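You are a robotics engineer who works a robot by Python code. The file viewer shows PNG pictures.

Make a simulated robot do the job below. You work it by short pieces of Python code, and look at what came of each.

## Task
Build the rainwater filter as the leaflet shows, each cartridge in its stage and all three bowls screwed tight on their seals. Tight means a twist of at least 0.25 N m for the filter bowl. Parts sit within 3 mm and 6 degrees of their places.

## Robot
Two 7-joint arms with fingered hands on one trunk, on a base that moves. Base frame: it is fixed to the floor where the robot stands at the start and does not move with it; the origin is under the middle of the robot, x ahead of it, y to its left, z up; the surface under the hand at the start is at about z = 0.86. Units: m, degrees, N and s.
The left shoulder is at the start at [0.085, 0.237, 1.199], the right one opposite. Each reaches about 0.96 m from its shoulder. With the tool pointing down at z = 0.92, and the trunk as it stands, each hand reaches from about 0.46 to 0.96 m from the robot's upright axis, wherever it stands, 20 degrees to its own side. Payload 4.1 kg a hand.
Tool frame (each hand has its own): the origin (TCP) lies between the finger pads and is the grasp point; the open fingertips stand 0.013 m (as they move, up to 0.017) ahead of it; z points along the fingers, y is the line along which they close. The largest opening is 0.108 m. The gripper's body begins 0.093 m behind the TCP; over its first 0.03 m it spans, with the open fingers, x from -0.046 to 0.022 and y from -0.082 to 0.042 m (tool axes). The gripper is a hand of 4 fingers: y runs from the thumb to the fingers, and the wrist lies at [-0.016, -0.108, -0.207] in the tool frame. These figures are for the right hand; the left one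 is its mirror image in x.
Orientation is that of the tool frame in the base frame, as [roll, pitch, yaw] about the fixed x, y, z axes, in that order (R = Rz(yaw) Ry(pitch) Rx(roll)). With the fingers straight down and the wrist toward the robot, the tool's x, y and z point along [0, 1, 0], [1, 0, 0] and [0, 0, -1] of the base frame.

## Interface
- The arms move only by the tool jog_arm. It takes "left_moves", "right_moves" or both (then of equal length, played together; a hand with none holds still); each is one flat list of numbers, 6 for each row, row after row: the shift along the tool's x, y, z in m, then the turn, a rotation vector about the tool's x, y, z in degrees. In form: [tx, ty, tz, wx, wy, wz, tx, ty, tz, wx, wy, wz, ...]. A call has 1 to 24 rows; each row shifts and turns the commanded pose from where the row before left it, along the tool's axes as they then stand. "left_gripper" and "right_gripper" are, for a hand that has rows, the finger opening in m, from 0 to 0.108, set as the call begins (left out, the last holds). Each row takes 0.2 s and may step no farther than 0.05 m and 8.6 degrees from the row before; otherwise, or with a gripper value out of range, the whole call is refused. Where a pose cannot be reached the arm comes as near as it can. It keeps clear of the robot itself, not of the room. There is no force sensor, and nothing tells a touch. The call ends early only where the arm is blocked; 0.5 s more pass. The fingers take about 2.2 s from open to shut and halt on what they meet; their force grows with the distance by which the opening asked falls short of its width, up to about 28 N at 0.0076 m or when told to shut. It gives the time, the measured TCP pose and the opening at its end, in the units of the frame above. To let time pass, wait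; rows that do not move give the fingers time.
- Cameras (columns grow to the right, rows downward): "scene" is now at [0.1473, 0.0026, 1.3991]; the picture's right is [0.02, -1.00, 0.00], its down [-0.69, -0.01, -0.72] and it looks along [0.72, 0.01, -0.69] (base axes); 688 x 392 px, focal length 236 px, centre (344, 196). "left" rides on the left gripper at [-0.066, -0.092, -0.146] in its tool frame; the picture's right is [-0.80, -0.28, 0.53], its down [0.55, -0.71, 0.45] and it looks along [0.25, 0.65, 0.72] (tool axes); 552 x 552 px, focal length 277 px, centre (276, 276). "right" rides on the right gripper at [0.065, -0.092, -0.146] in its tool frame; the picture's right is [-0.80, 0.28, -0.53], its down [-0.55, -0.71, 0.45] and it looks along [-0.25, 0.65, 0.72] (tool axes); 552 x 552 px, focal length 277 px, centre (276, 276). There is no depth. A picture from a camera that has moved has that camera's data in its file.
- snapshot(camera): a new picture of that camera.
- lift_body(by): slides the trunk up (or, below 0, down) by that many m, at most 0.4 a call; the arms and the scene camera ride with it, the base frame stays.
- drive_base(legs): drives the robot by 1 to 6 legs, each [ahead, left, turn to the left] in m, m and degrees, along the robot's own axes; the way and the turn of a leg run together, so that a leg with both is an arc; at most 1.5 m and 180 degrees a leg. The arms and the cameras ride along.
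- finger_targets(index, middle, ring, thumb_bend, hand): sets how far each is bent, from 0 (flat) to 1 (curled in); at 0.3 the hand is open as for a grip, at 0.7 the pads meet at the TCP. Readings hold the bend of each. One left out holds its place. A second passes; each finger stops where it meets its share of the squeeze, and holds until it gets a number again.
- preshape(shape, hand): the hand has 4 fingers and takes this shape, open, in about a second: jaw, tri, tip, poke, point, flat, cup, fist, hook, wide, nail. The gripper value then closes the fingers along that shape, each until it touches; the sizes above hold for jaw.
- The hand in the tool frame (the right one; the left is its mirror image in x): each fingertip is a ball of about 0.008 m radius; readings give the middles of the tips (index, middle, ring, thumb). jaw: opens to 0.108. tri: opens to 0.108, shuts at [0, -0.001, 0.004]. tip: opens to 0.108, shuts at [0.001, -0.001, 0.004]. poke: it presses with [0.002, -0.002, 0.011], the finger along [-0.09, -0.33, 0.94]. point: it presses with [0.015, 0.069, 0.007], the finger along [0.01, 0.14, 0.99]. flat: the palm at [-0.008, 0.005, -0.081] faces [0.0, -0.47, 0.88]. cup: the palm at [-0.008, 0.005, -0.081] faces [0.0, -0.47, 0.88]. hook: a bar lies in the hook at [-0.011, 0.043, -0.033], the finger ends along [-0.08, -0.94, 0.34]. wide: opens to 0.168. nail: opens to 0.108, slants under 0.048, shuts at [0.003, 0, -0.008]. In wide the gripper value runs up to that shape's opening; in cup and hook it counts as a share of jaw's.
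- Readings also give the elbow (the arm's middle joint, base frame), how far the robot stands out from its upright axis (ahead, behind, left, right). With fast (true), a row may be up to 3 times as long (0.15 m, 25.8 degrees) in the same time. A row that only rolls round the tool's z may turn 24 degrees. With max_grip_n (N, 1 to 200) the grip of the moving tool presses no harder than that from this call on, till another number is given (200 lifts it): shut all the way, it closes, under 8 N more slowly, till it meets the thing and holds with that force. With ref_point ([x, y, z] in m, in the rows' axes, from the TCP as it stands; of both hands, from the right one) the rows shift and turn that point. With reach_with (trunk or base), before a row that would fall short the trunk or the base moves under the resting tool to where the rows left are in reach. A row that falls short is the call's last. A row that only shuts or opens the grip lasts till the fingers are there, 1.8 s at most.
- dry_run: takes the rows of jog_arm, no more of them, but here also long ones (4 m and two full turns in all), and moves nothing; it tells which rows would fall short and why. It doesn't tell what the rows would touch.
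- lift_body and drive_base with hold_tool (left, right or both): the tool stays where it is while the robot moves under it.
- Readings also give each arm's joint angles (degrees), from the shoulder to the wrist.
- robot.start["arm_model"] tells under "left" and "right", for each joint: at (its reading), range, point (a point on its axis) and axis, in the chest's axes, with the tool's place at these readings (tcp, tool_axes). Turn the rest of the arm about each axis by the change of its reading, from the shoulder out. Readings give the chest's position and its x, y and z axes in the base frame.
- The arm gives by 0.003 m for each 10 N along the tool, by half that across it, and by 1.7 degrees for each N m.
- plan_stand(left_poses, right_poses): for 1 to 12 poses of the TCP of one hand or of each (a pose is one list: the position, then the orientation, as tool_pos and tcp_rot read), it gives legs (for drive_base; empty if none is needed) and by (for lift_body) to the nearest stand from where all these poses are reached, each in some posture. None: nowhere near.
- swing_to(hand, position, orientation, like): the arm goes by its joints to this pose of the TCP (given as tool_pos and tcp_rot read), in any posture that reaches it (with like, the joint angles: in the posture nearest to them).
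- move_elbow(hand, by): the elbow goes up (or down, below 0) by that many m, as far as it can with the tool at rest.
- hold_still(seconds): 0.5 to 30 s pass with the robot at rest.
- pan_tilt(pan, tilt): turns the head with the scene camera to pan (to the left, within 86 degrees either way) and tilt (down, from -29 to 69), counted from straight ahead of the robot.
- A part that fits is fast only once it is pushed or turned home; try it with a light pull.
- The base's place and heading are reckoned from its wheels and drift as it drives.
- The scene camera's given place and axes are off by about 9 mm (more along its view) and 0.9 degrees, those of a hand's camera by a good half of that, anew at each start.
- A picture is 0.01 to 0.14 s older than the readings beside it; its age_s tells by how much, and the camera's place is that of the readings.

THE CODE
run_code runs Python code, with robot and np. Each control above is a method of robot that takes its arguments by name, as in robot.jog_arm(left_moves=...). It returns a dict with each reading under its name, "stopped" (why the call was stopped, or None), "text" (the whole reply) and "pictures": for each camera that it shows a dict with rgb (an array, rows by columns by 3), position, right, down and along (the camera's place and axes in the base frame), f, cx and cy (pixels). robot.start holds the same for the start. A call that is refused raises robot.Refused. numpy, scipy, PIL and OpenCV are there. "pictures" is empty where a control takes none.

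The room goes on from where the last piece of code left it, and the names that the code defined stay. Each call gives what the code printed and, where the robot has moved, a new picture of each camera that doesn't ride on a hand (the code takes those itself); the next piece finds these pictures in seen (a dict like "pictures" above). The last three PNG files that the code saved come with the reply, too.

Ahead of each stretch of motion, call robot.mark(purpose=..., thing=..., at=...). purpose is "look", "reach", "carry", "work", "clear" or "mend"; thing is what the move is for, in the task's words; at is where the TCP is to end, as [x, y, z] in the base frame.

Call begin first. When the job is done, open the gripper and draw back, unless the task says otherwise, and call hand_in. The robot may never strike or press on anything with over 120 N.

Request:
begin()

```text
The code runs in /workdir/runs/start0.
time_s: 0.0
left_tool_pos: [0.5889, 0.3275, 1.1139]
left_tcp_rot: [-179.9, 0.1, 90.1]
left_grip_width: 0.1078
left_shape: jaw
left_bend: [0.3, 0.3, 0.3, 0.3]
left_fingertips: [[-0.0093, 0.0611, 0.0051], [0.0096, 0.0618, 0.0045], [0.0279, 0.062, -0.0003], [0.007, -0.0608, 0.0021]]
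left_joint angles: [44.5, 65.0, -15.6, 129.0, 62.4, -101.1, 53.7]
left_elbow: [0.2916, 0.5524, 1.1212]
right_tool_pos: [0.5536, -0.0954, 1.0983]
right_tcp_rot: [-180.0, 0.2, 90.0]
right_grip_width: 0.1079
right_shape: jaw
right_bend: [0.3, 0.3, 0.3, 0.3]
right_fingertips: [[0.009, 0.0609, 0.0041], [-0.0096, 0.0618, 0.0039], [-0.0276, 0.0621, 0.0004], [-0.0073, -0.0608, 0.0015]]
right_joint angles: [83.0, 54.1, -53.2, 116.1, -113.9, 96.6, -105.6]
right_elbow: [0.414, -0.4399, 1.2519]
trunk travel left (down, up): [-0.7, 0.24]
robot x, y, heading: [-0.0015, -0.0024, -0.0]
stands out: [0.671, 0.289, 0.635, 0.512]
chest position: [0.0052, 0.001, 1.1931]
chest axes: [[1.0, 0.0, -0.004], [0.0, 1.0, -0.0008], [0.004, 0.0008, 1.0]]
head pan, tilt: [1.0, 43.6]
at 0 s; pictures: scene
```

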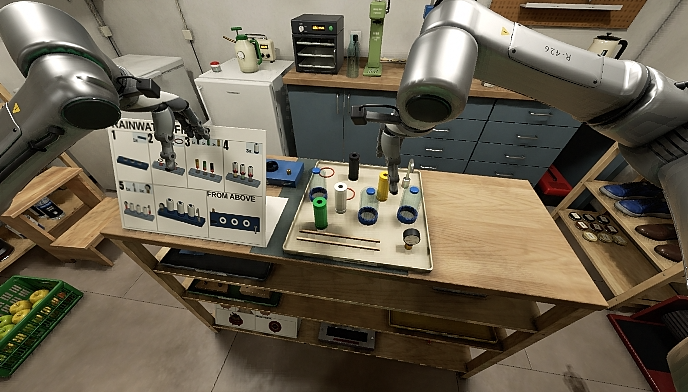

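```python
from PIL import Image
import numpy as np, cv2
def sv(p,name,crop=None,k=1):
    a=p['rgb']
    if crop: a=a[crop[1]:crop[3],crop[0]:crop[2]]
    im=Image.fromarray(a.astype(np.uint8))
    if k!=1: im=im.resize((int(im.width*k),int(im.height*k)),Image.LANCZOS)
    im.save(name)
S0=robot.start['pictures']['scene']
print({k:v for k,v in S0.items() if k!='rgb'})
print(robot.start.keys())
L0=robot.snapshot(camera='left');R0=robot.snapshot(camera='right')
print(L0.keys())
L0=L0['pictures']['left'];R0=R0['pictures']['right']
sv(S0,'s.png',(100,100,460,290),4)
sv(L0,'l.png',None,2);sv(R0,'r.png',None,2)
print({k:v for k,v in L0.items() if k!='rgb'})
print({k:v for k,v in R0.items() if k!='rgb'})
```

```text
{'position': array([0.1473, 0.0026, 1.3991]), 'right': array([ 1.750e-02, -9.998e-01,  7.000e-04]), 'down': array([-0.692 , -0.0126, -0.7218]), 'along': array([ 0.7217,  0.0121, -0.6921]), 'f': 236.1, 'cx': 344.0, 'cy': 196.0, 'age_s': 0.024}
dict_keys(['stopped', 'text', 'time_s', 'left_tool_pos', 'left_tcp_rot', 'left_grip_width', 'left_shape', 'left_bend', 'left_fingertips', 'left_joint angles', 'left_elbow', 'right_tool_pos', 'right_tcp_rot', 'right_grip_width', 'right_shape', 'right_bend', 'right_fingertips', 'right_joint angles', 'right_elbow', 'trunk travel left (down, up)', 'robot x, y, heading', 'stands out', 'chest position', 'chest axes', 'head pan, tilt', 'pictures', 'arm_model'])
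dict_keys(['stopped', 'text', 'taken', 'pictures'])
{'position': array([0.4973, 0.263 , 1.2583]), 'right': array([-0.2833, -0.7983, -0.5315]), 'down': array([-0.7077,  0.5481, -0.4458]), 'along': array([ 0.6472,  0.2498, -0.7202]), 'f': 277.0, 'cx': 276.0, 'cy': 276.0, 'age_s': 0.036}
{'position': array([ 0.4619, -0.0309,  1.243 ]), 'right': array([ 0.2833, -0.7978,  0.5322]), 'down': array([-0.7061, -0.549 , -0.4471]), 'along': array([ 0.649 , -0.2492, -0.7188]), 'f': 277.0, 'cx': 276.0, 'cy': 276.0, 'age_s': 0.036}
at 0 s; pictures: s.png, l.png, r.png
```

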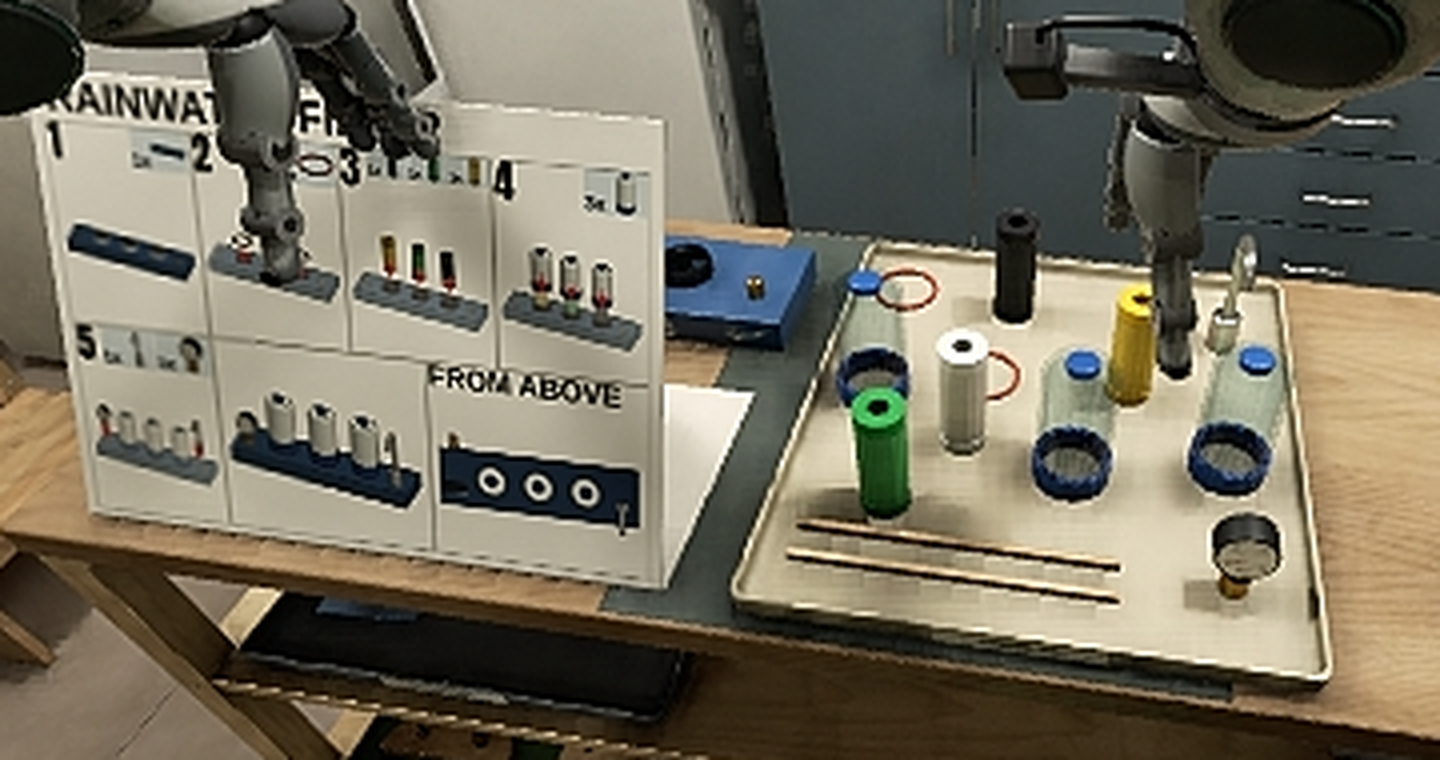

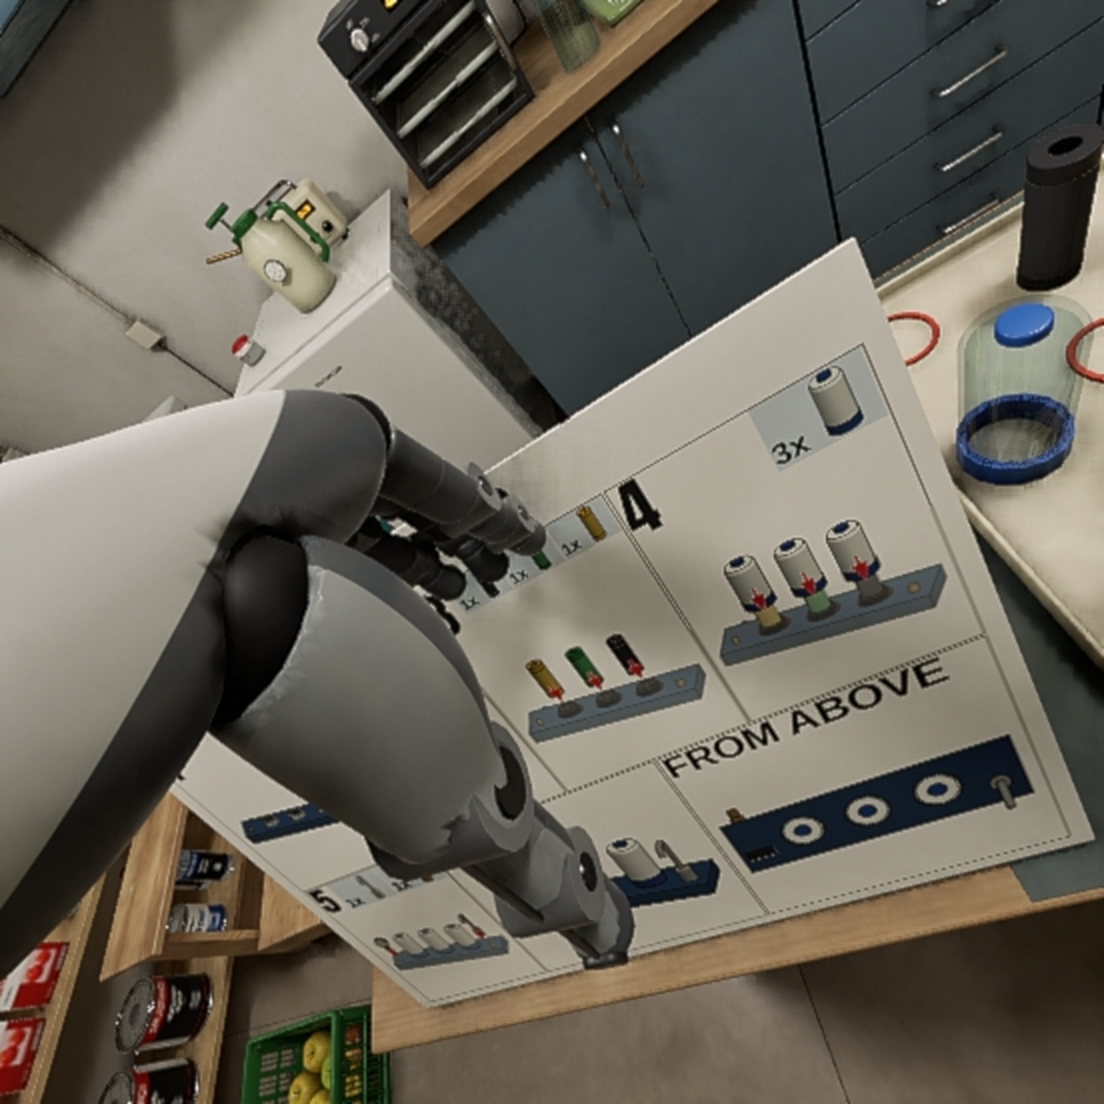

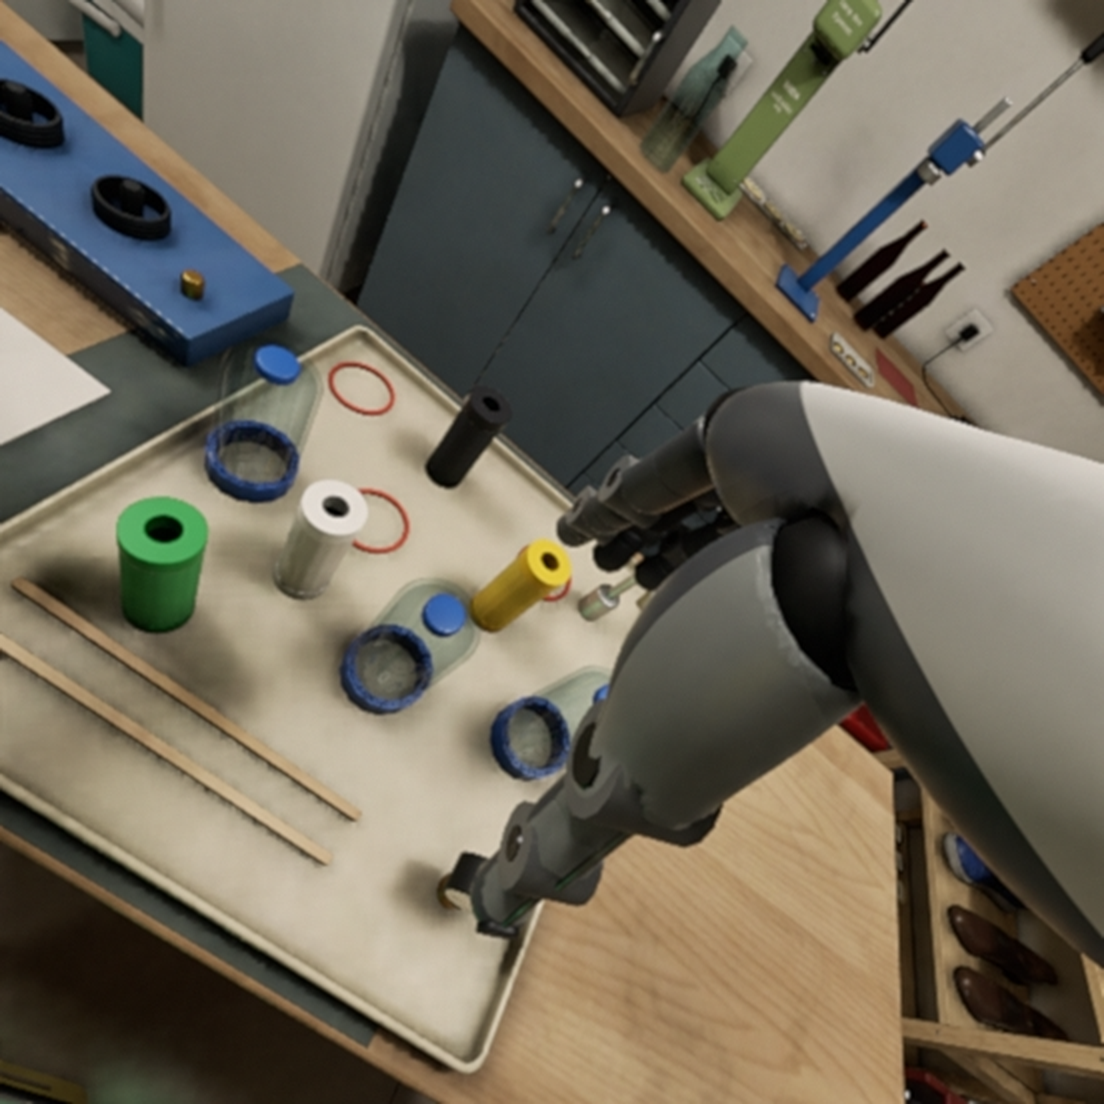

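```python
sv(L0,'l.png',(230,150,552,480),4)
sv(S0,'s.png',(105,115,275,255),8)
sv(L0,'l2.png',(60,380,320,520),5)
print(robot.start['arm_model'])
print(robot.start['text'])
```

```text
{'left': {'at': [44.46, 65.03, -15.61, 128.96, 62.41, -101.09, 53.73], 'range': [[-66.0, 170.0], [-23.0, 147.0], [-147.0, 147.0], [2.0, 144.0], [-164.0, 164.0], [-115.0, 115.0], [-172.0, 172.0]], 'point': [[0.0652, 0.1647, 0.0007], [0.0804, 0.2365, 0.0068], [0.1345, 0.3341, -0.0204], [0.2868, 0.5515, -0.0692], [0.3512, 0.4822, -0.0126], [0.4705, 0.3432, 0.1326], [0.5039, 0.3433, 0.0889]], 'axis': [[0.0012, -0.9551, -0.2963], [0.7111, -0.2075, 0.6718], [-0.4711, -0.8499, 0.2361], [0.3114, -0.4107, -0.857], [-0.3455, 0.7911, -0.5047], [-0.6404, -0.5919, -0.4894], [-0.6067, -0.001, 0.795]], 'slides': [False, False, False, False, False, False, False], 'tcp': [0.58, 0.3272, -0.0737], 'tool_axes': [[-0.0009, 1.0, 0.0006], [1.0, 0.0009, 0.0061], [0.0061, 0.0006, -1.0]]}, 'right': {'at': [83.05, 54.05, -53.2, 116.11, -113.94, 96.59, -105.63], 'range': [[-66.0, 170.0], [-23.0, 147.0], [-147.0, 147.0], [2.0, 144.0], [-164.0, 164.0], [-115.0, 115.0], [-172.0, 172.0]], 'point': [[0.0652, -0.1666, 0.0004], [0.0867, -0.2345, 0.0187], [0.1779, -0.3037, 0.0288], [0.4079, -0.4407, 0.0625], [0.4531, -0.346, 0.0964], [0.4353, -0.1137, 0.1153], [0.4687, -0.1136, 0.0717]], 'axis': [[-0.0012, -0.9556, 0.2948], [-0.1172, -0.2926, -0.949], [0.7938, -0.6018, 0.0875], [-0.2636, -0.2109, 0.9413], [0.1427, 0.9566, 0.2543], [-0.7649, 0.2696, -0.585], [0.6076, 0.0005, -0.7943]], 'slides': [False, False, False, False, False, False, False], 'tcp': [0.545, -0.0973, -0.0908], 'tool_axes': [[-0.0002, 1.0, 0.0005], [1.0, 0.0002, 0.0072], [0.0072, 0.0005, -1.0]]}}
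time_s: 0.0
left_tool_pos: [0.5889, 0.3275, 1.1139]
left_tcp_rot: [-179.9, 0.1, 90.1]
left_grip_width: 0.1078
left_shape: jaw
left_bend: [0.3, 0.3, 0.3, 0.3]
left_fingertips: [[-0.0093, 0.0611, 0.0051], [0.0096, 0.0618, 0.0045], [0.0279, 0.062, -0.0003], [0.007, -0.0608, 0.0021]]
left_joint angles: [44.5, 65.0, -15.6, 129.0, 62.4, -101.1, 53.7]
left_elbow: [0.2916, 0.5524, 1.1212]
right_tool_pos: [0.5536, -0.0954, 1.0983]
right_tcp_rot: [-180.0, 0.2, 90.0]
right_grip_width: 0.1079
right_shape: jaw
right_bend: [0.3, 0.3, 0.3, 0.3]
right_fingertips: [[0.009, 0.0609, 0.0041], [-0.0096, 0.0618, 0.0039], [-0.0276, 0.0621, 0.0004], [-0.0073, -0.0608, 0.0015]]
right_joint angles: [83.0, 54.1, -53.2, 116.1, -113.9, 96.6, -105.6]
right_elbow: [0.414, -0.4399, 1.2519]
trunk travel left (down, up): [-0.7, 0.24]
robot x, y, heading: [-0.0015, -0.0024, -0.0]
stands out: [0.671, 0.289, 0.635, 0.512]
chest position: [0.0052, 0.001, 1.1931]
chest axes: [[1.0, 0.0, -0.004], [0.0, 1.0, -0.0008], [0.004, 0.0008, 1.0]]
head pan, tilt: [1.0, 43.6]
at 0 s; pictures: l.png, s.png, l2.png
```

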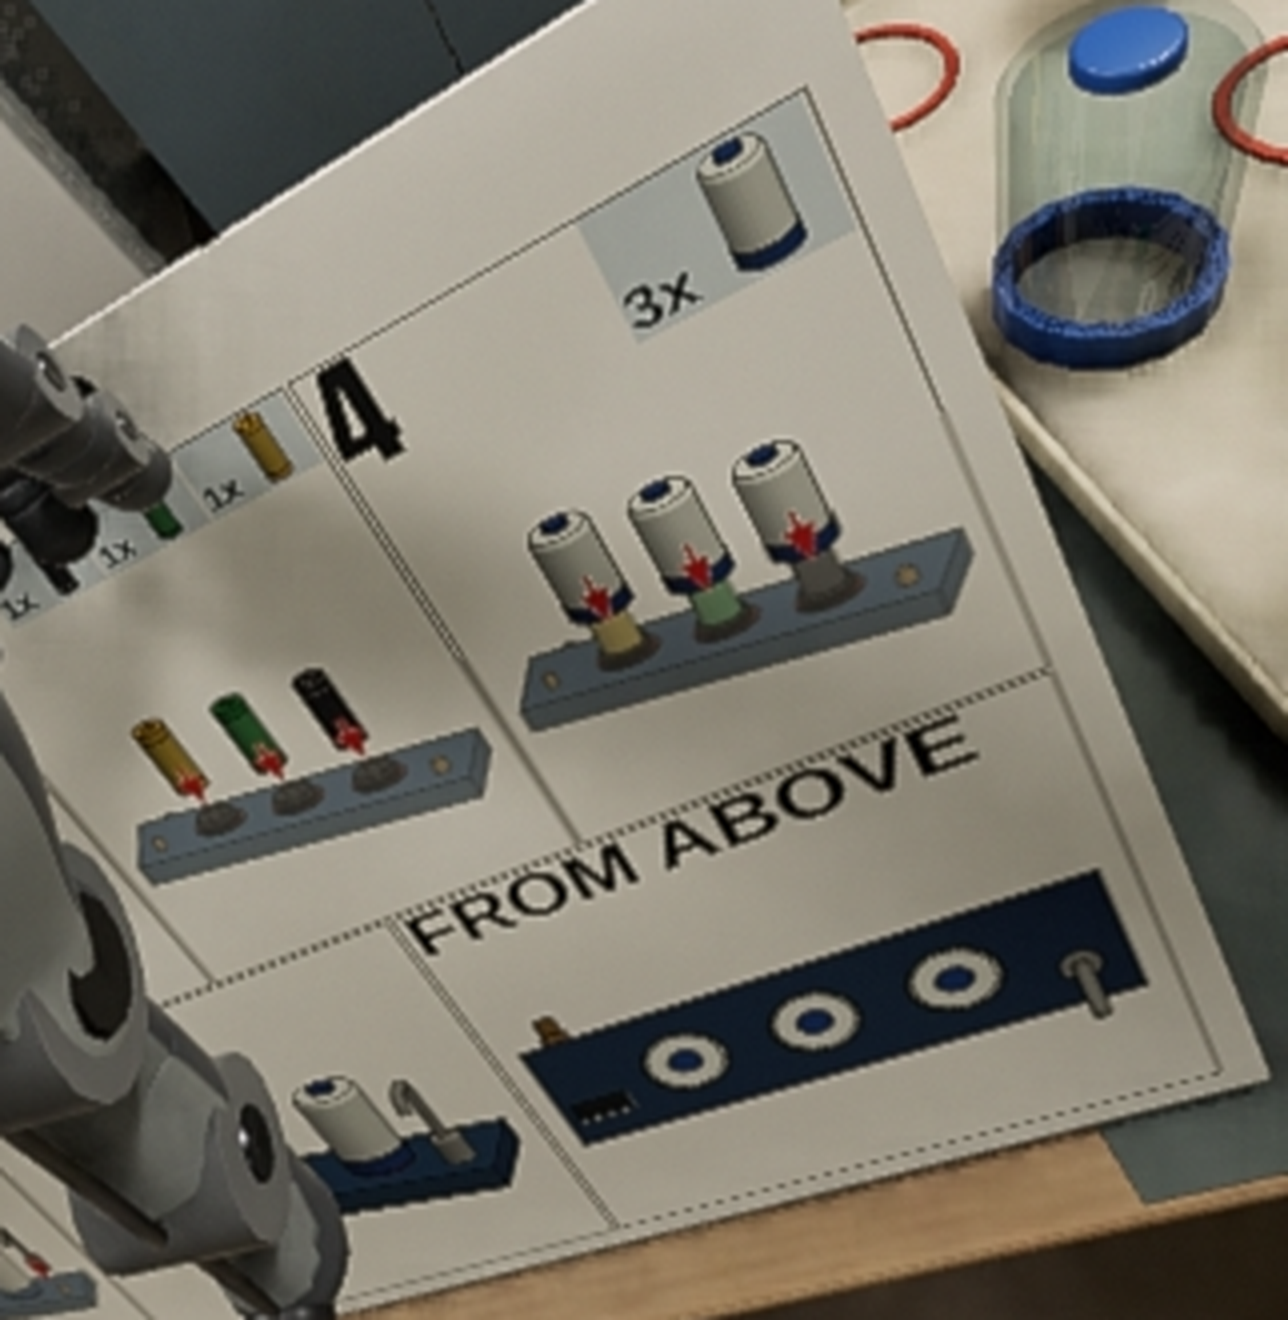

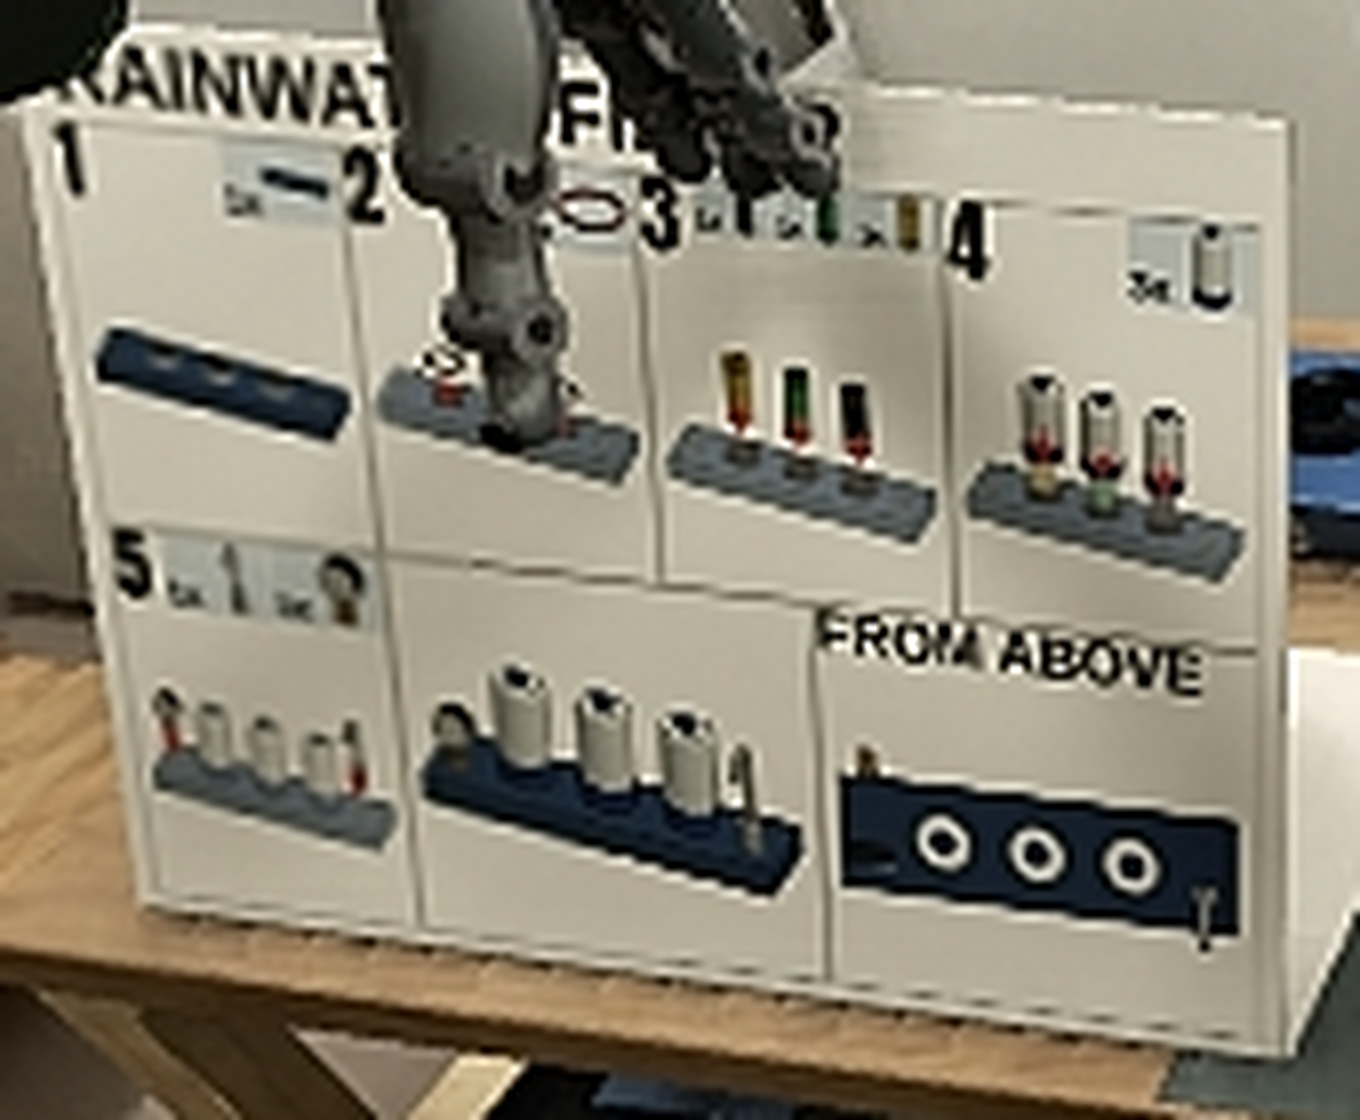

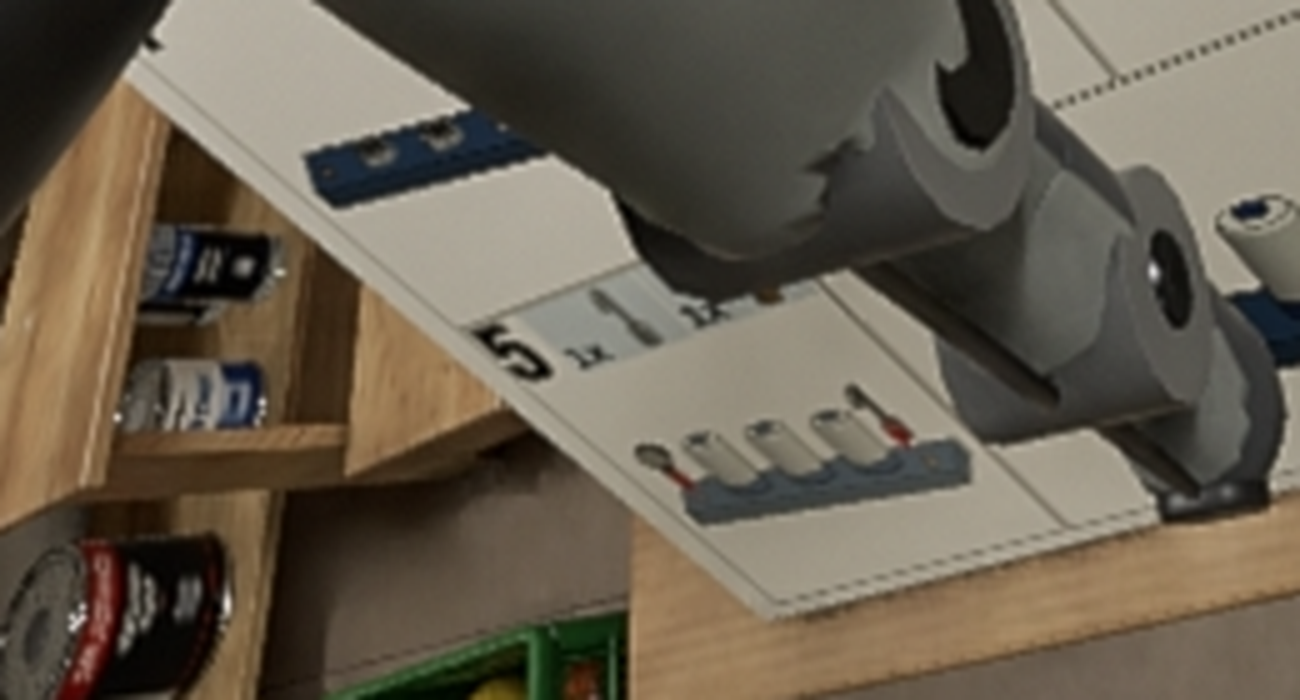

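```python
from scipy.spatial.transform import Rotation as Rot
np.set_printoptions(precision=4,suppress=True,linewidth=160)
def ray(p,u,v):
    d=np.array(p['along'])+np.array(p['right'])*(u-p['cx'])/p['f']+np.array(p['down'])*(v-p['cy'])/p['f']
    return np.array(p['position']),d/np.linalg.norm(d)
def onz(p,u,v,z):
    o,d=ray(p,u,v); return o+d*(z-o[2])/d[2]
def proj(p,X):
    X=np.asarray(X,float)-np.array(p['position'])
    z=X@np.array(p['along'])
    return np.stack([p['cx']+p['f']*(X@np.array(p['right']))/z,p['cy']+p['f']*(X@np.array(p['down']))/z],-1)
def tri(obs):
    A=np.zeros((3,3));b=np.zeros(3);rs=[ray(*o) for o in obs]
    for o,d in rs:
        M=np.eye(3)-np.outer(d,d);A+=M;b+=M@o
    X=np.linalg.solve(A,b)
    return X,[round(float(np.linalg.norm(np.cross(X-o,d))),4) for o,d in rs]
def s4(x,y): return (S0,100+x/4,100+y/4)
def r2(x,y): return (R0,x/2,y/2)
def l2(x,y): return (L0,x/2,y/2)
for n,o in dict(green=[s4(879,407),r2(163,528)],white=[s4(962,346),r2(335,507)],black=[s4(1016,220),r2(491,403),l2(1065,145)],yellow=[s4(1140,298),r2(549,561)],
  bowlA=[s4(864,281),r2(277,364),l2(1024,324)],bowlB=[s4(1083,363),r2(444,613)],bowlAb=[s4(873,378),r2(252,460),l2(1016,438)],bowlBb=[s4(1072,462),r2(386,668)],bowlCb=[s4(1229,457),r2(531,738)],
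  ring1=[s4(907,288),r2(361,388)],tapstub=[s4(756,284),r2(193,279)],seat3=[s4(686,258),r2(131,200)],corner=[s4(817,250),r2(292,293)],corner2=[s4(782,322),r2(187,340)],
  lefTR=[s4(663,121),l2(853,238)],lefBR=[s4(665,586),l2(1094,838)],lefBL=[s4(92,514),l2(428,1005)],lefback=[s4(755,393),r2(109,391)],stick=[s4(1118,600),r2(330,860)],stick2=[s4(798,523),r2(14,583)]).items():
    print(n,*tri(o))
print('table',[onz(S0,*q,0.86) for q in [(100,230),(607,305),(528,180),(305,159)]])
print('lefTL',proj(S0,[0.55,0.6,1.1]))
sv(R0,'r.png',(0,10,200,210),6)
sv(S0,'s.png',(270,140,450,280),7)
```

```text
green [0.6021 0.0713 0.9359] [0.0063, 0.0063]
white [0.6726 0.0145 0.9313] [0.0077, 0.0077]
black [ 0.7935 -0.028   0.9687] [0.0098, 0.0092, 0.0008]
yellow [ 0.6938 -0.1162  0.9706] [0.0093, 0.0093]
bowlA [0.6936 0.0822 0.9808] [0.0111, 0.009, 0.003]
bowlB [ 0.6255 -0.0713  0.9639] [0.0088, 0.0088]
bowlAb [0.6911 0.082  0.8866] [0.0116, 0.0096, 0.0033]
bowlBb [ 0.6242 -0.071   0.8625] [0.0088, 0.0088]
bowlCb [ 0.6225 -0.1862  0.8779] [0.0097, 0.0097]
ring1 [0.8903 0.0794 0.8136] [0.0056, 0.0056]
tapstub [0.8313 0.2144 0.8634] [0.003, 0.003]
seat3 [0.8516 0.2811 0.8763] [0.0033, 0.0033]
corner [0.9042 0.1699 0.8494] [0.0032, 0.0032]
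corner2 [0.7756 0.1795 0.8637] [0.0049, 0.0049]
lefTR [0.6342 0.1872 1.1389] [0.0029, 0.0029]
lefBR [0.4952 0.2042 0.8861] [0.0052, 0.0052]
lefBL [0.5477 0.6161 0.878 ] [0.0062, 0.0062]
lefback [0.7214 0.198  0.8296] [0.0053, 0.0053]
stick [ 0.5078 -0.0972  0.8563] [0.0104, 0.0104]
stick2 [0.5698 0.1327 0.8463] [0.0076, 0.0076]
table [array([0.5559, 0.7087, 0.86  ]), array([ 0.3692, -0.5801,  0.86  ]), array([ 0.8035, -0.6402,  0.86  ]), array([0.9174, 0.1694, 0.86  ])]
lefTL [ 67.8792 163.1217]
at 0 s; pictures: r.png, s.png
```

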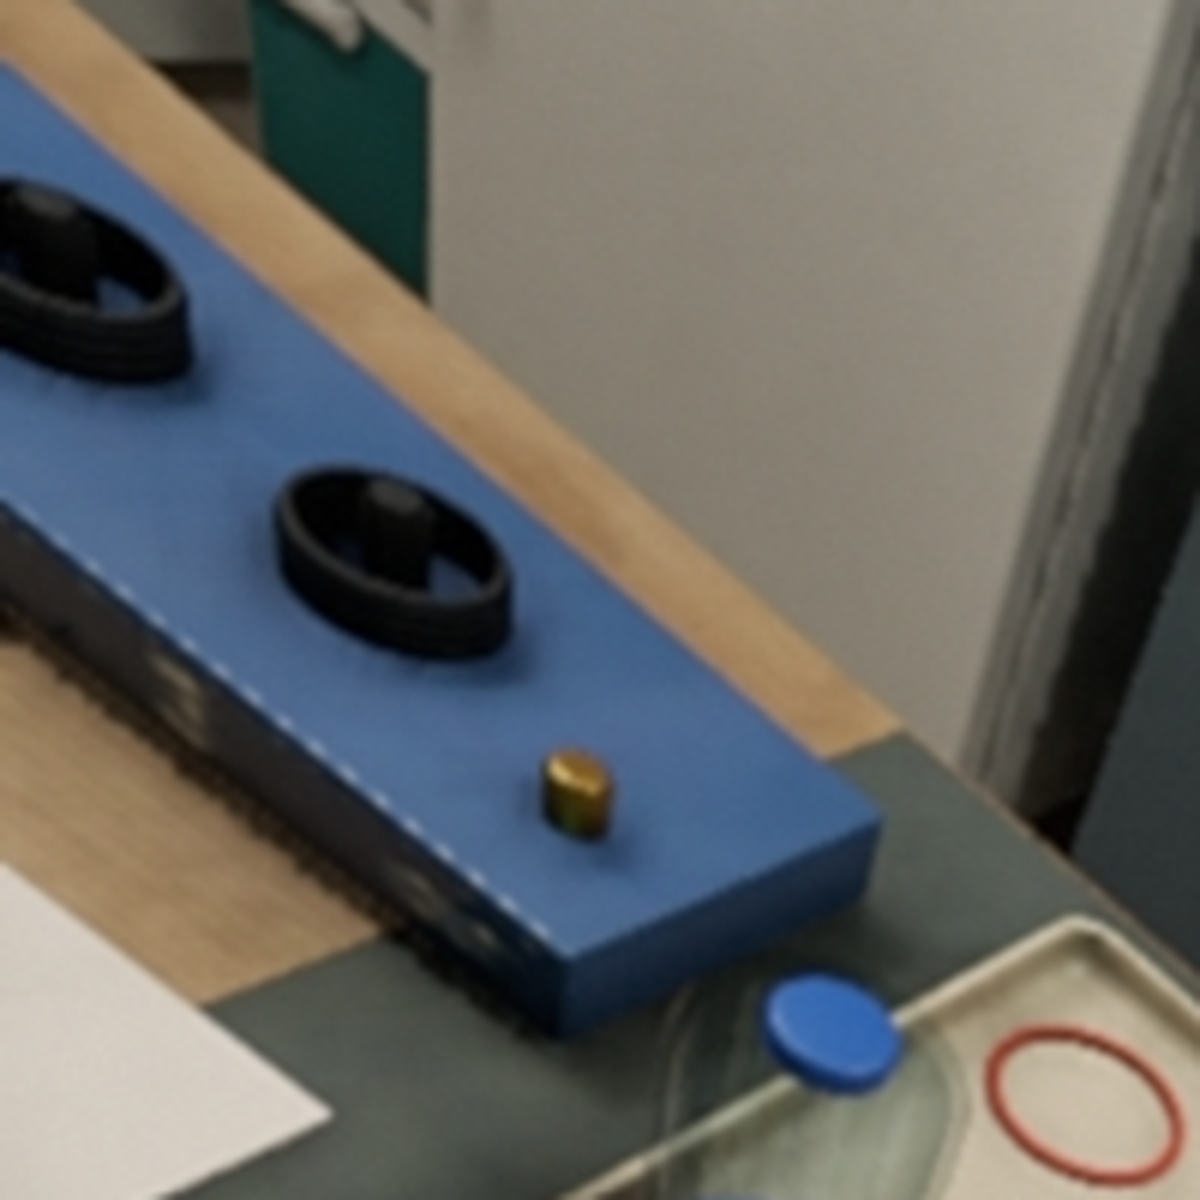

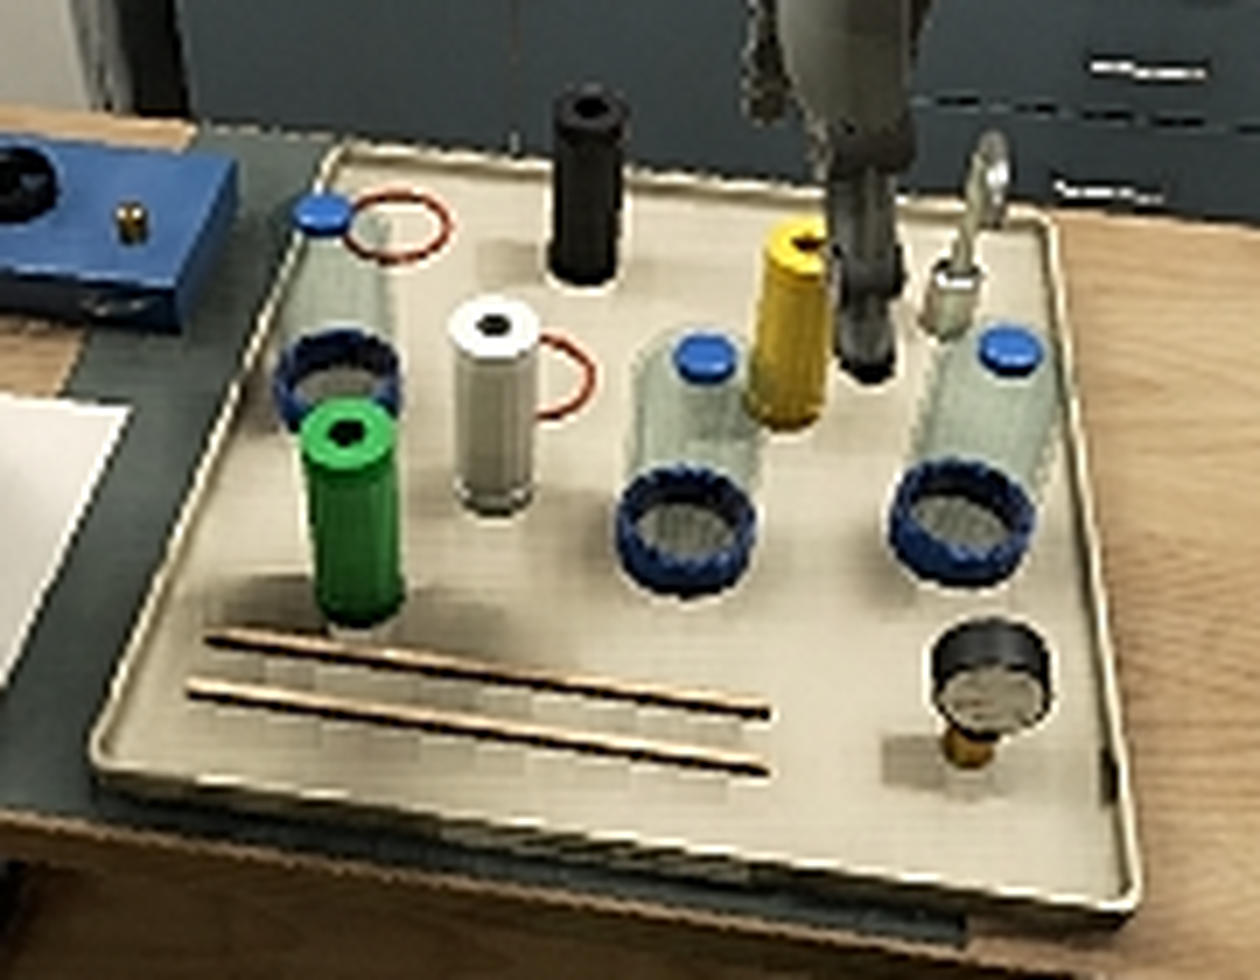

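```python
from scipy.optimize import least_squares
def adj(p,e):
    Rm=np.stack([p['right'],p['down'],p['along']],1)
    R2=Rm@Rot.from_rotvec(e[:3]).as_matrix()
    q=dict(p);q['position']=np.array(p['position'])+Rm@e[3:6];q['right'],q['down'],q['along']=R2.T
    return q
pts=dict(green=[s4(879,407),r2(163,528)],white=[s4(962,346),r2(335,507)],black=[s4(1016,220),r2(491,403),l2(1065,145)],yellow=[s4(1140,298),r2(549,561)],
  bowlA=[s4(864,281),r2(277,364),l2(1024,324)],bowlB=[s4(1083,363),r2(444,613)],bowlAb=[s4(873,378),r2(252,460),l2(1016,438)],bowlBb=[s4(1072,462),r2(386,668)],bowlCb=[s4(1229,457),r2(531,738)],
  ring1=[s4(907,288),r2(361,388)],tapstub=[s4(756,283),r2(193,279)],seat3=[s4(686,256),r2(131,196)],corner=[s4(817,250),r2(293,292)],corner2=[s4(782,322),r2(189,340)],
  lefTR=[s4(663,121),l2(853,238)],lefBR=[s4(665,586),l2(1094,838)],lefBL=[s4(92,514),l2(428,1005)],lefback=[s4(755,393),r2(109,391)],stick=[s4(1118,600),r2(330,860)],stick2=[s4(798,523),r2(14,583)],stick3=[s4(1119,567),r2(358,817)],
  mat=[s4(600,607),l2(1031,902)],matb=[s4(790,232),r2(301,264)],tabFR=[(S0,607,305)],tabBR=[(S0,528,180),r2(892,772)],tabFL=[(S0,100,231),l2(373,1050)],
  counter=[(S0,283,79),l2(409,225),r2(452,3)],fridge=[(S0,270,79),l2(390,272)])
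flat={'ring1':0.004,'stick':0.006,'stick2':0.006,'stick3':0.006,'lefBR':0,'lefBL':0,'lefback':0,'mat':0,'matb':0,'tabFR':0,'tabBR':0,'tabFL':0}
cams=[S0,L0,R0]; names=list(pts)
def ci(p): return [i for i,c in enumerate(cams) if c is p][0]
X0=np.array([tri(pts[n])[0] if len(pts[n])>1 else onz(*pts[n][0],0.86) for n in names])
def res(x):
    C=[adj(c,x[6*i:6*i+6]) for i,c in enumerate(cams)];zt=x[18];X=x[19:].reshape(-1,3);r=[]
    for n,P in zip(names,X):
        for p,u,v in pts[n]: r+=list((proj(C[ci(p)],P)-[u,v])/0.7)
        if n in flat: r.append((P[2]-zt-flat[n])/0.002)
    for i in range(3):
        s=1 if i==0 else 0.55
        r+=list(x[6*i:6*i+3]/(np.radians(0.6)*s))+list(x[6*i+3:6*i+6]/(0.006*s))
    r.append((zt-0.86)/0.01)
    return np.array(r)
s=least_squares(res,np.r_[np.zeros(18),0.86,X0.ravel()],loss='soft_l1')
print(s.cost,s.x[:18].reshape(3,6),s.x[18])
for n,P in zip(names,s.x[19:].reshape(-1,3)): print(n,P)
```

```text
23.194707678043983 [[-0.0019  0.0074 -0.0124  0.011  -0.005  -0.0006]
 [-0.004   0.0019 -0.0043 -0.001  -0.0022  0.0065]
 [ 0.0053  0.0039  0.0053 -0.0036  0.0046 -0.0038]] 0.865762865021752
green [0.582  0.0574 0.9649]
white [0.6435 0.0044 0.9648]
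black [ 0.8084 -0.0354  0.9579]
yellow [ 0.6931 -0.1237  0.9725]
bowlA [0.7006 0.0785 0.9746]
bowlB [ 0.6124 -0.0758  0.9803]
bowlAb [0.6977 0.0778 0.8792]
bowlBb [ 0.6128 -0.076   0.8809]
bowlCb [ 0.6202 -0.1929  0.8822]
ring1 [0.8284 0.0618 0.8698]
tapstub [0.7809 0.1839 0.9098]
seat3 [0.8037 0.2465 0.9195]
corner [0.8392 0.1415 0.9041]
corner2 [0.7381 0.155  0.9023]
lefTR [0.6534 0.1815 1.128 ]
lefBR [0.5038 0.1975 0.867 ]
lefBL [0.5537 0.6155 0.8659]
lefback [0.6924 0.1748 0.8659]
stick [ 0.5026 -0.1025  0.8713]
stick2 [0.5568 0.1166 0.8719]
stick3 [ 0.5279 -0.1058  0.8716]
mat [0.4903 0.2378 0.8653]
matb [0.9221 0.1783 0.8654]
tabFR [ 0.376  -0.6047  0.8658]
tabBR [ 0.8157 -0.6639  0.8656]
tabFL [0.5424 0.6719 0.8661]
counter [1.8346 0.4303 0.863 ]
fridge [1.8368 0.5227 0.8354]
at 0 s; pictures: none, as the robot has not moved
```

```python
AM=robot.start['arm_model']
def fk(h,q):
    m=AM[h];R=np.eye(3);t=np.zeros(3);P=[];A=[]
    for i in range(7):
        p=np.array(m['point'][i]);a=np.array(m['axis'][i]);a=a/np.linalg.norm(a)
        P.append(R@p+t);A.append(R@a)
        Ri=Rot.from_rotvec(a*np.radians(q[i]-m['at'][i])).as_matrix()
        t=R@(p-Ri@p)+t;R=R@Ri
    return R@np.array(m['tcp'])+t,R@np.array(m['tool_axes']).T,np.array(P),np.array(A)
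def Rd(psi): return Rot.from_euler('xyz',[180,0,90+psi],degrees=True).as_matrix()
def eul(R): return list(Rot.from_matrix(R).as_euler('xyz',degrees=True))
p,R,P,A=fk('right',AM['right']['at']);print(p,R,P)
for poses in ([[0.83,0.445,0.915,180,0,172]],[[0.83,0.445,0.915,180,0,172],[0.83,0.06,0.87,180,0,172],[0.52,-0.2,0.92,180,0,172],[0.81,0.55,0.96,180,0,172]],[[1.05,0.0,0.95,180,0,90]],[[1.15,0.0,0.95,180,0,90]],[[1.25,0.0,0.95,180,0,90]]):
    try:
        r=robot.plan_stand(right_poses=poses);print({k:v for k,v in r.items() if k not in('pictures',)})
    except Exception as e: print(e)
```

```text
[ 0.545  -0.0973 -0.0908] [[-0.0002  1.      0.0072]
 [ 1.      0.0002  0.0005]
 [ 0.0005  0.0072 -1.    ]] [[ 0.0652 -0.1666  0.0004]
 [ 0.0867 -0.2345  0.0187]
 [ 0.1779 -0.3037  0.0288]
 [ 0.4079 -0.4407  0.0625]
 [ 0.4531 -0.346   0.0964]
 [ 0.4353 -0.1137  0.1153]
 [ 0.4687 -0.1136  0.0717]]
{'stopped': None, 'text': 'legs: [[0.15, 0.225, 0.0], [0.0, 0.0, 30.0]]\nby: 0.0', 'legs': [[0.15, 0.225, 0.0], [0.0, 0.0, 30.0]], 'by': 0.0}
{'stopped': None, 'text': 'legs: [[0.15, 0.225, 0.0], [0.0, 0.0, 30.0]]\nby: 0.0', 'legs': [[0.15, 0.225, 0.0], [0.0, 0.0, 30.0]], 'by': 0.0}
{'stopped': None, 'text': 'legs: [[0.15, 0.075, 0.0], [0.0, 0.0, 30.0]]\nby: 0.0', 'legs': [[0.15, 0.075, 0.0], [0.0, 0.0, 30.0]], 'by': 0.0}
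{'stopped': None, 'text': 'legs: [[0.15, 0.0, 0.0], [0.0, 0.0, 60.0]]\nby: 0.0', 'legs': [[0.15, 0.0, 0.0], [0.0, 0.0, 60.0]], 'by': 0.0}
{'stopped': None, 'text': 'legs: [[1.2, -0.15, 0.0]]\nby: -0.4', 'legs': [[1.2, -0.15, 0.0]], 'by': -0.4}
at 0 s; pictures: scene
```

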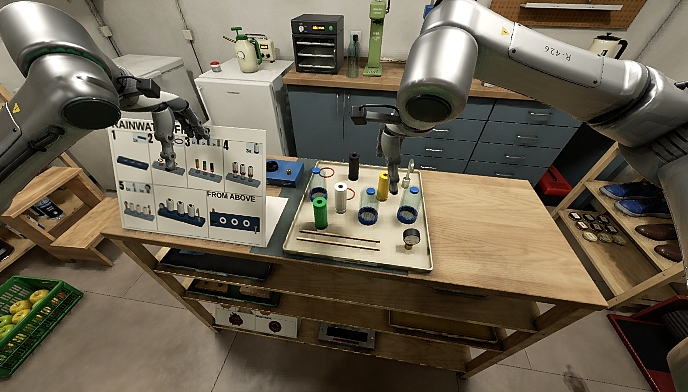

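```python
def segd(a,b,c,d):
    t=np.linspace(0,1,15)[:,None];P=a+(b-a)*t
    u=np.clip((P-c)@(d-c)/((d-c)@(d-c)),0,1)[:,None]
    return np.min(np.linalg.norm(P-(c+u*(d-c)),axis=1))
LT=[np.array([0.653,0.18,1.13]),np.array([0.703,0.598,1.13])]
def chestT(x,y,h,dz):
    Rz=Rot.from_euler('z',h,degrees=True).as_matrix()
    return Rz,np.array([x,y,0])+Rz@np.array([0.007,0.003,1.193+dz])
def ik(h,T,pos,R,q0,w=0.02,elb=None):
    Rc,tc=T;rg=np.array(AM[h]['range'])
    def f(q):
        p,Rr,P,A=fk(h,q)
        r=list((Rc@p+tc-pos)*1000)+list(Rot.from_matrix((Rc@Rr)@R.T).as_rotvec()*300)+list((q-q0)*w)
        if elb is not None: r.append(((Rc@P[3]+tc)[2]-elb)*30)
        return np.array(r)
    s=least_squares(f,np.clip(q0,rg[:,0]+3,rg[:,1]-3),bounds=(rg[:,0]+2,rg[:,1]-2))
    p,Rr,P,A=fk(h,s.x);P=P@Rc.T+tc
    return s.x,np.linalg.norm(s.fun[:6]),P
def clear(P,pos,R):
    cam=pos+R@np.array([0.065,-0.092,-0.146])
    return min(segd(P[3],P[4],*LT)-0.06,segd(P[4],P[5],*LT)-0.055,segd(P[5],P[6],*LT)-0.06,segd(P[6],pos+R@np.array([-0.01,-0.02,-0.09]),*LT)-0.05,segd(cam,cam,*LT)-0.035)
seats=[np.array([0.828,0.445]),np.array([0.816,0.345]),np.array([0.804,0.246])]
tests=[('ring%d'%i,[*s_,0.925],ps) for i,s_ in enumerate(seats) for ps in (60,82)]+[('bowl%d'%i,[*s_,0.99],ps) for i,s_ in enumerate(seats) for ps in (0,60,120,150)]+[('gauge',[0.81,0.55,0.955],82),('pr',[0.828,0.06,0.875],82),('pr',[0.828,0.06,0.875],30),('pg',[0.52,-0.2,0.92],82),('pg',[0.52,-0.2,0.92],-8),('green',[0.58,0.057,0.95],60),('bC',[0.62,-0.19,0.96],120),('bC',[0.62,-0.19,0.96],60),('tap',[0.78,0.184,0.95],82),('tap',[0.78,0.184,0.95],-8)]
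for st in [(0.14,0.2,30,0.12),(0.14,0.2,30,0.2)]:
    T=chestT(*st);print(st)
    for n,pos,ps in tests:
        q,e,P=ik('right',T,np.array(pos),Rd(ps),np.array(AM['right']['at']))
        print(n,ps,np.round(q),'e %.1f'%e,'elb',P[3].round(2),'clr %.3f'%clear(P,np.array(pos),Rd(ps)))
```

```text
(0.14, 0.2, 30, 0.12)
ring0 60 [  57.   44.  -62.   73. -114.   45. -169.] e 0.0 elb [0.7  0.03 1.2 ] clr 0.040
ring0 82 [  87.   45. -116.   78.  -90.   11. -170.] e 57.4 elb [0.72 0.09 1.35] clr 0.032
ring1 60 [  52.   58.  -63.   87. -112.   41. -168.] e 0.0 elb [ 0.69 -0.07  1.22] clr 0.040
ring1 82 [ 100.   45. -137.   85. -159.  -11.  -91.] e 0.0 elb [0.71 0.1  1.42] clr 0.061
ring2 60 [  53.   72.  -75.   95. -104.   29. -170.] e 0.0 elb [ 0.67 -0.14  1.28] clr 0.040
ring2 82 [  98.   58. -137.   94. -161.  -10.  -99.] e 0.0 elb [0.71 0.01 1.43] clr 0.061
bowl0 0 [  70.   38.  -66.   81. -139.   86.  -94.] e 0.0 elb [0.71 0.1  1.25] clr 0.009
bowl0 60 [  61.   47.  -59.   78. -113.   52. -167.] e 0.0 elb [0.71 0.02 1.23] clr 0.012
bowl0 120 [ 102.   27. -141.   54. -162.  -53. -101.] e 0.0 elb [0.68 0.21 1.4 ] clr 0.111
bowl0 150 [  94.   17. -145.   28. -162.  -83. -120.] e 14.2 elb [0.66 0.25 1.33] clr 0.122
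bowl1 0 [  64.   52.  -64.   98. -138.   86.  -91.] e 0.0 elb [ 0.71 -0.    1.25] clr 0.009
bowl1 60 [  54.   61.  -58.   91. -109.   48. -167.] e 0.0 elb [ 0.69 -0.08  1.24] clr 0.012
bowl1 120 [ 105.   39. -144.   72. -162.  -47. -110.] e 0.0 elb [0.69 0.14 1.45] clr 0.110
bowl1 150 [ 100.   32. -145.   55. -162.  -72. -130.] e 35.7 elb [0.69 0.18 1.4 ] clr 0.122
bowl2 0 [  57.   66.  -63.  110. -137.   83.  -90.] e 0.0 elb [ 0.69 -0.1   1.27] clr 0.008
bowl2 60 [  60.   77.  -76.  100.  -99.   33. -170.] e 0.1 elb [ 0.67 -0.15  1.32] clr 0.012
bowl2 120 [ 105.   52. -145.   82. -162.  -45. -121.] e 23.1 elb [0.7  0.06 1.45] clr 0.113
bowl2 150 [  98.   43. -145.   64. -162.  -70. -139.] e 70.4 elb [0.71 0.11 1.41] clr 0.122
gauge 82 [  85.   36. -105.   69.  -90.   21. -170.] e 58.1 elb [0.71 0.15 1.33] clr 0.007
pr 82 [  85.   73. -137.   84. -162.  -26. -116.] e 0.0 elb [ 0.69 -0.1   1.38] clr 0.215
pr 30 [  44.   86.  -78.   99. -133.   24. -124.] e 0.0 elb [ 0.62 -0.22  1.31] clr 0.132
pg 82 [  29.  118. -105.  112. -162.  -35. -155.] e 0.0 elb [ 0.48 -0.28  1.46] clr 0.387
pg -8 [  85.  145. -145.  133. -162.   29.  -96.] e 28.2 elb [ 0.3  -0.33  1.42] clr 0.342
green 60 [  33.  106.  -75.  142. -156.   23. -121.] e 0.1 elb [ 0.54 -0.27  1.4 ] clr 0.136
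bC 120 [ -64.  135.  -13.   96. -162.  -56. -165.] e 0.0 elb [ 0.6  -0.17  1.47] clr 0.341
bC 60 [  34.  123.  -98.  112. -162.  -27. -128.] e 0.0 elb [ 0.46 -0.28  1.48] clr 0.352
tap 82 [ 103.   67. -142.  103. -162.  -10. -103.] e 0.0 elb [ 0.69 -0.05  1.46] clr 0.064
tap -8 [  51.   70.  -64.  116. -141.   84.  -80.] e 0.0 elb [ 0.67 -0.13  1.26] clr -0.030
(0.14, 0.2, 30, 0.2)
ring0 60 [  59.   40.  -75.   64. -109.   32. -170.] e 0.1 elb [0.69 0.05 1.27] clr 0.040
ring0 82 [  81.   38. -121.   70.  -90.    4. -170.] e 58.2 elb [0.71 0.11 1.38] clr 0.031
ring1 60 [  50.   53.  -69.   78. -113.   32. -170.] e 0.0 elb [ 0.68 -0.05  1.26] clr 0.040
ring1 82 [  88.   42. -131.   77. -160.  -10.  -94.] e 0.0 elb [0.72 0.1  1.42] clr 0.061
ring2 60 [  51.   66.  -81.   87. -107.   21. -170.] e 0.1 elb [ 0.68 -0.12  1.32] clr 0.040
ring2 82 [  85.   55. -129.   86. -162.   -9. -104.] e 0.0 elb [0.72 0.01 1.43] clr 0.061
bowl0 0 [  64.   34.  -68.   75. -144.   79.  -92.] e 0.0 elb [0.7  0.11 1.29] clr 0.009
bowl0 60 [  57.   43.  -63.   72. -114.   44. -169.] e 0.0 elb [0.7  0.03 1.27] clr 0.012
bowl0 120 [  92.   23. -140.   46. -162.  -52. -104.] e 0.0 elb [0.68 0.22 1.41] clr 0.111
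bowl0 150 [  84.   13. -145.   18. -162.  -82. -122.] e 21.2 elb [0.65 0.25 1.34] clr 0.122
bowl1 0 [  58.   48.  -67.   93. -144.   81.  -89.] e 0.0 elb [0.7  0.01 1.29] clr 0.009
bowl1 60 [  51.   57.  -64.   85. -112.   40. -168.] e 0.0 elb [ 0.69 -0.06  1.29] clr 0.012
bowl1 120 [  96.   36. -141.   65. -162.  -45. -114.] e 0.0 elb [0.7  0.15 1.46] clr 0.110
bowl1 150 [  91.   28. -145.   48. -162.  -69. -133.] e 29.1 elb [0.69 0.19 1.41] clr 0.122
bowl2 0 [  52.   61.  -66.  105. -144.   78.  -88.] e 0.0 elb [ 0.69 -0.09  1.31] clr 0.008
bowl2 60 [  52.   71.  -75.   94. -105.   28. -170.] e 0.0 elb [ 0.67 -0.14  1.35] clr 0.012
bowl2 120 [  97.   46. -145.   76. -162.  -43. -123.] e 0.0 elb [0.71 0.08 1.48] clr 0.113
bowl2 150 [  91.   39. -145.   61. -162.  -65. -143.] e 54.4 elb [0.71 0.12 1.43] clr 0.122
gauge 82 [  81.   30. -110.   62.  -90.   14. -170.] e 60.9 elb [0.7  0.17 1.36] clr 0.005
pr 82 [  70.   68. -126.   74. -162.  -27. -119.] e 0.0 elb [ 0.69 -0.09  1.39] clr 0.215
pr 30 [  38.   77.  -77.   91. -143.   21. -118.] e 0.0 elb [ 0.63 -0.2   1.33] clr 0.132
pg 82 [  17.  105.  -99.  102. -150.  -35. -167.] e 0.0 elb [ 0.52 -0.29  1.46] clr 0.387
pg -8 [ -64.   34.   29.  121. -143.   37. -154.] e 0.0 elb [ 0.12 -0.28  1.26] clr 0.342
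green 60 [   9.   94.  -57.  133. -162.   25. -124.] e 0.0 elb [ 0.55 -0.28  1.4 ] clr 0.136
bC 120 [  64.   87. -145.   79. -162.  -58. -170.] e 66.0 elb [ 0.62 -0.21  1.43] clr 0.341
bC 60 [  30.  110. -102.  102. -144.  -29. -147.] e 0.0 elb [ 0.52 -0.28  1.5 ] clr 0.352
tap 82 [  87.   65. -131.   96. -162.   -9. -109.] e 0.0 elb [ 0.71 -0.05  1.46] clr 0.064
tap -8 [  45.   65.  -67.  110. -149.   79.  -78.] e 0.0 elb [ 0.67 -0.12  1.3 ] clr -0.030
at 0 s; pictures: none, as the robot has not moved
```

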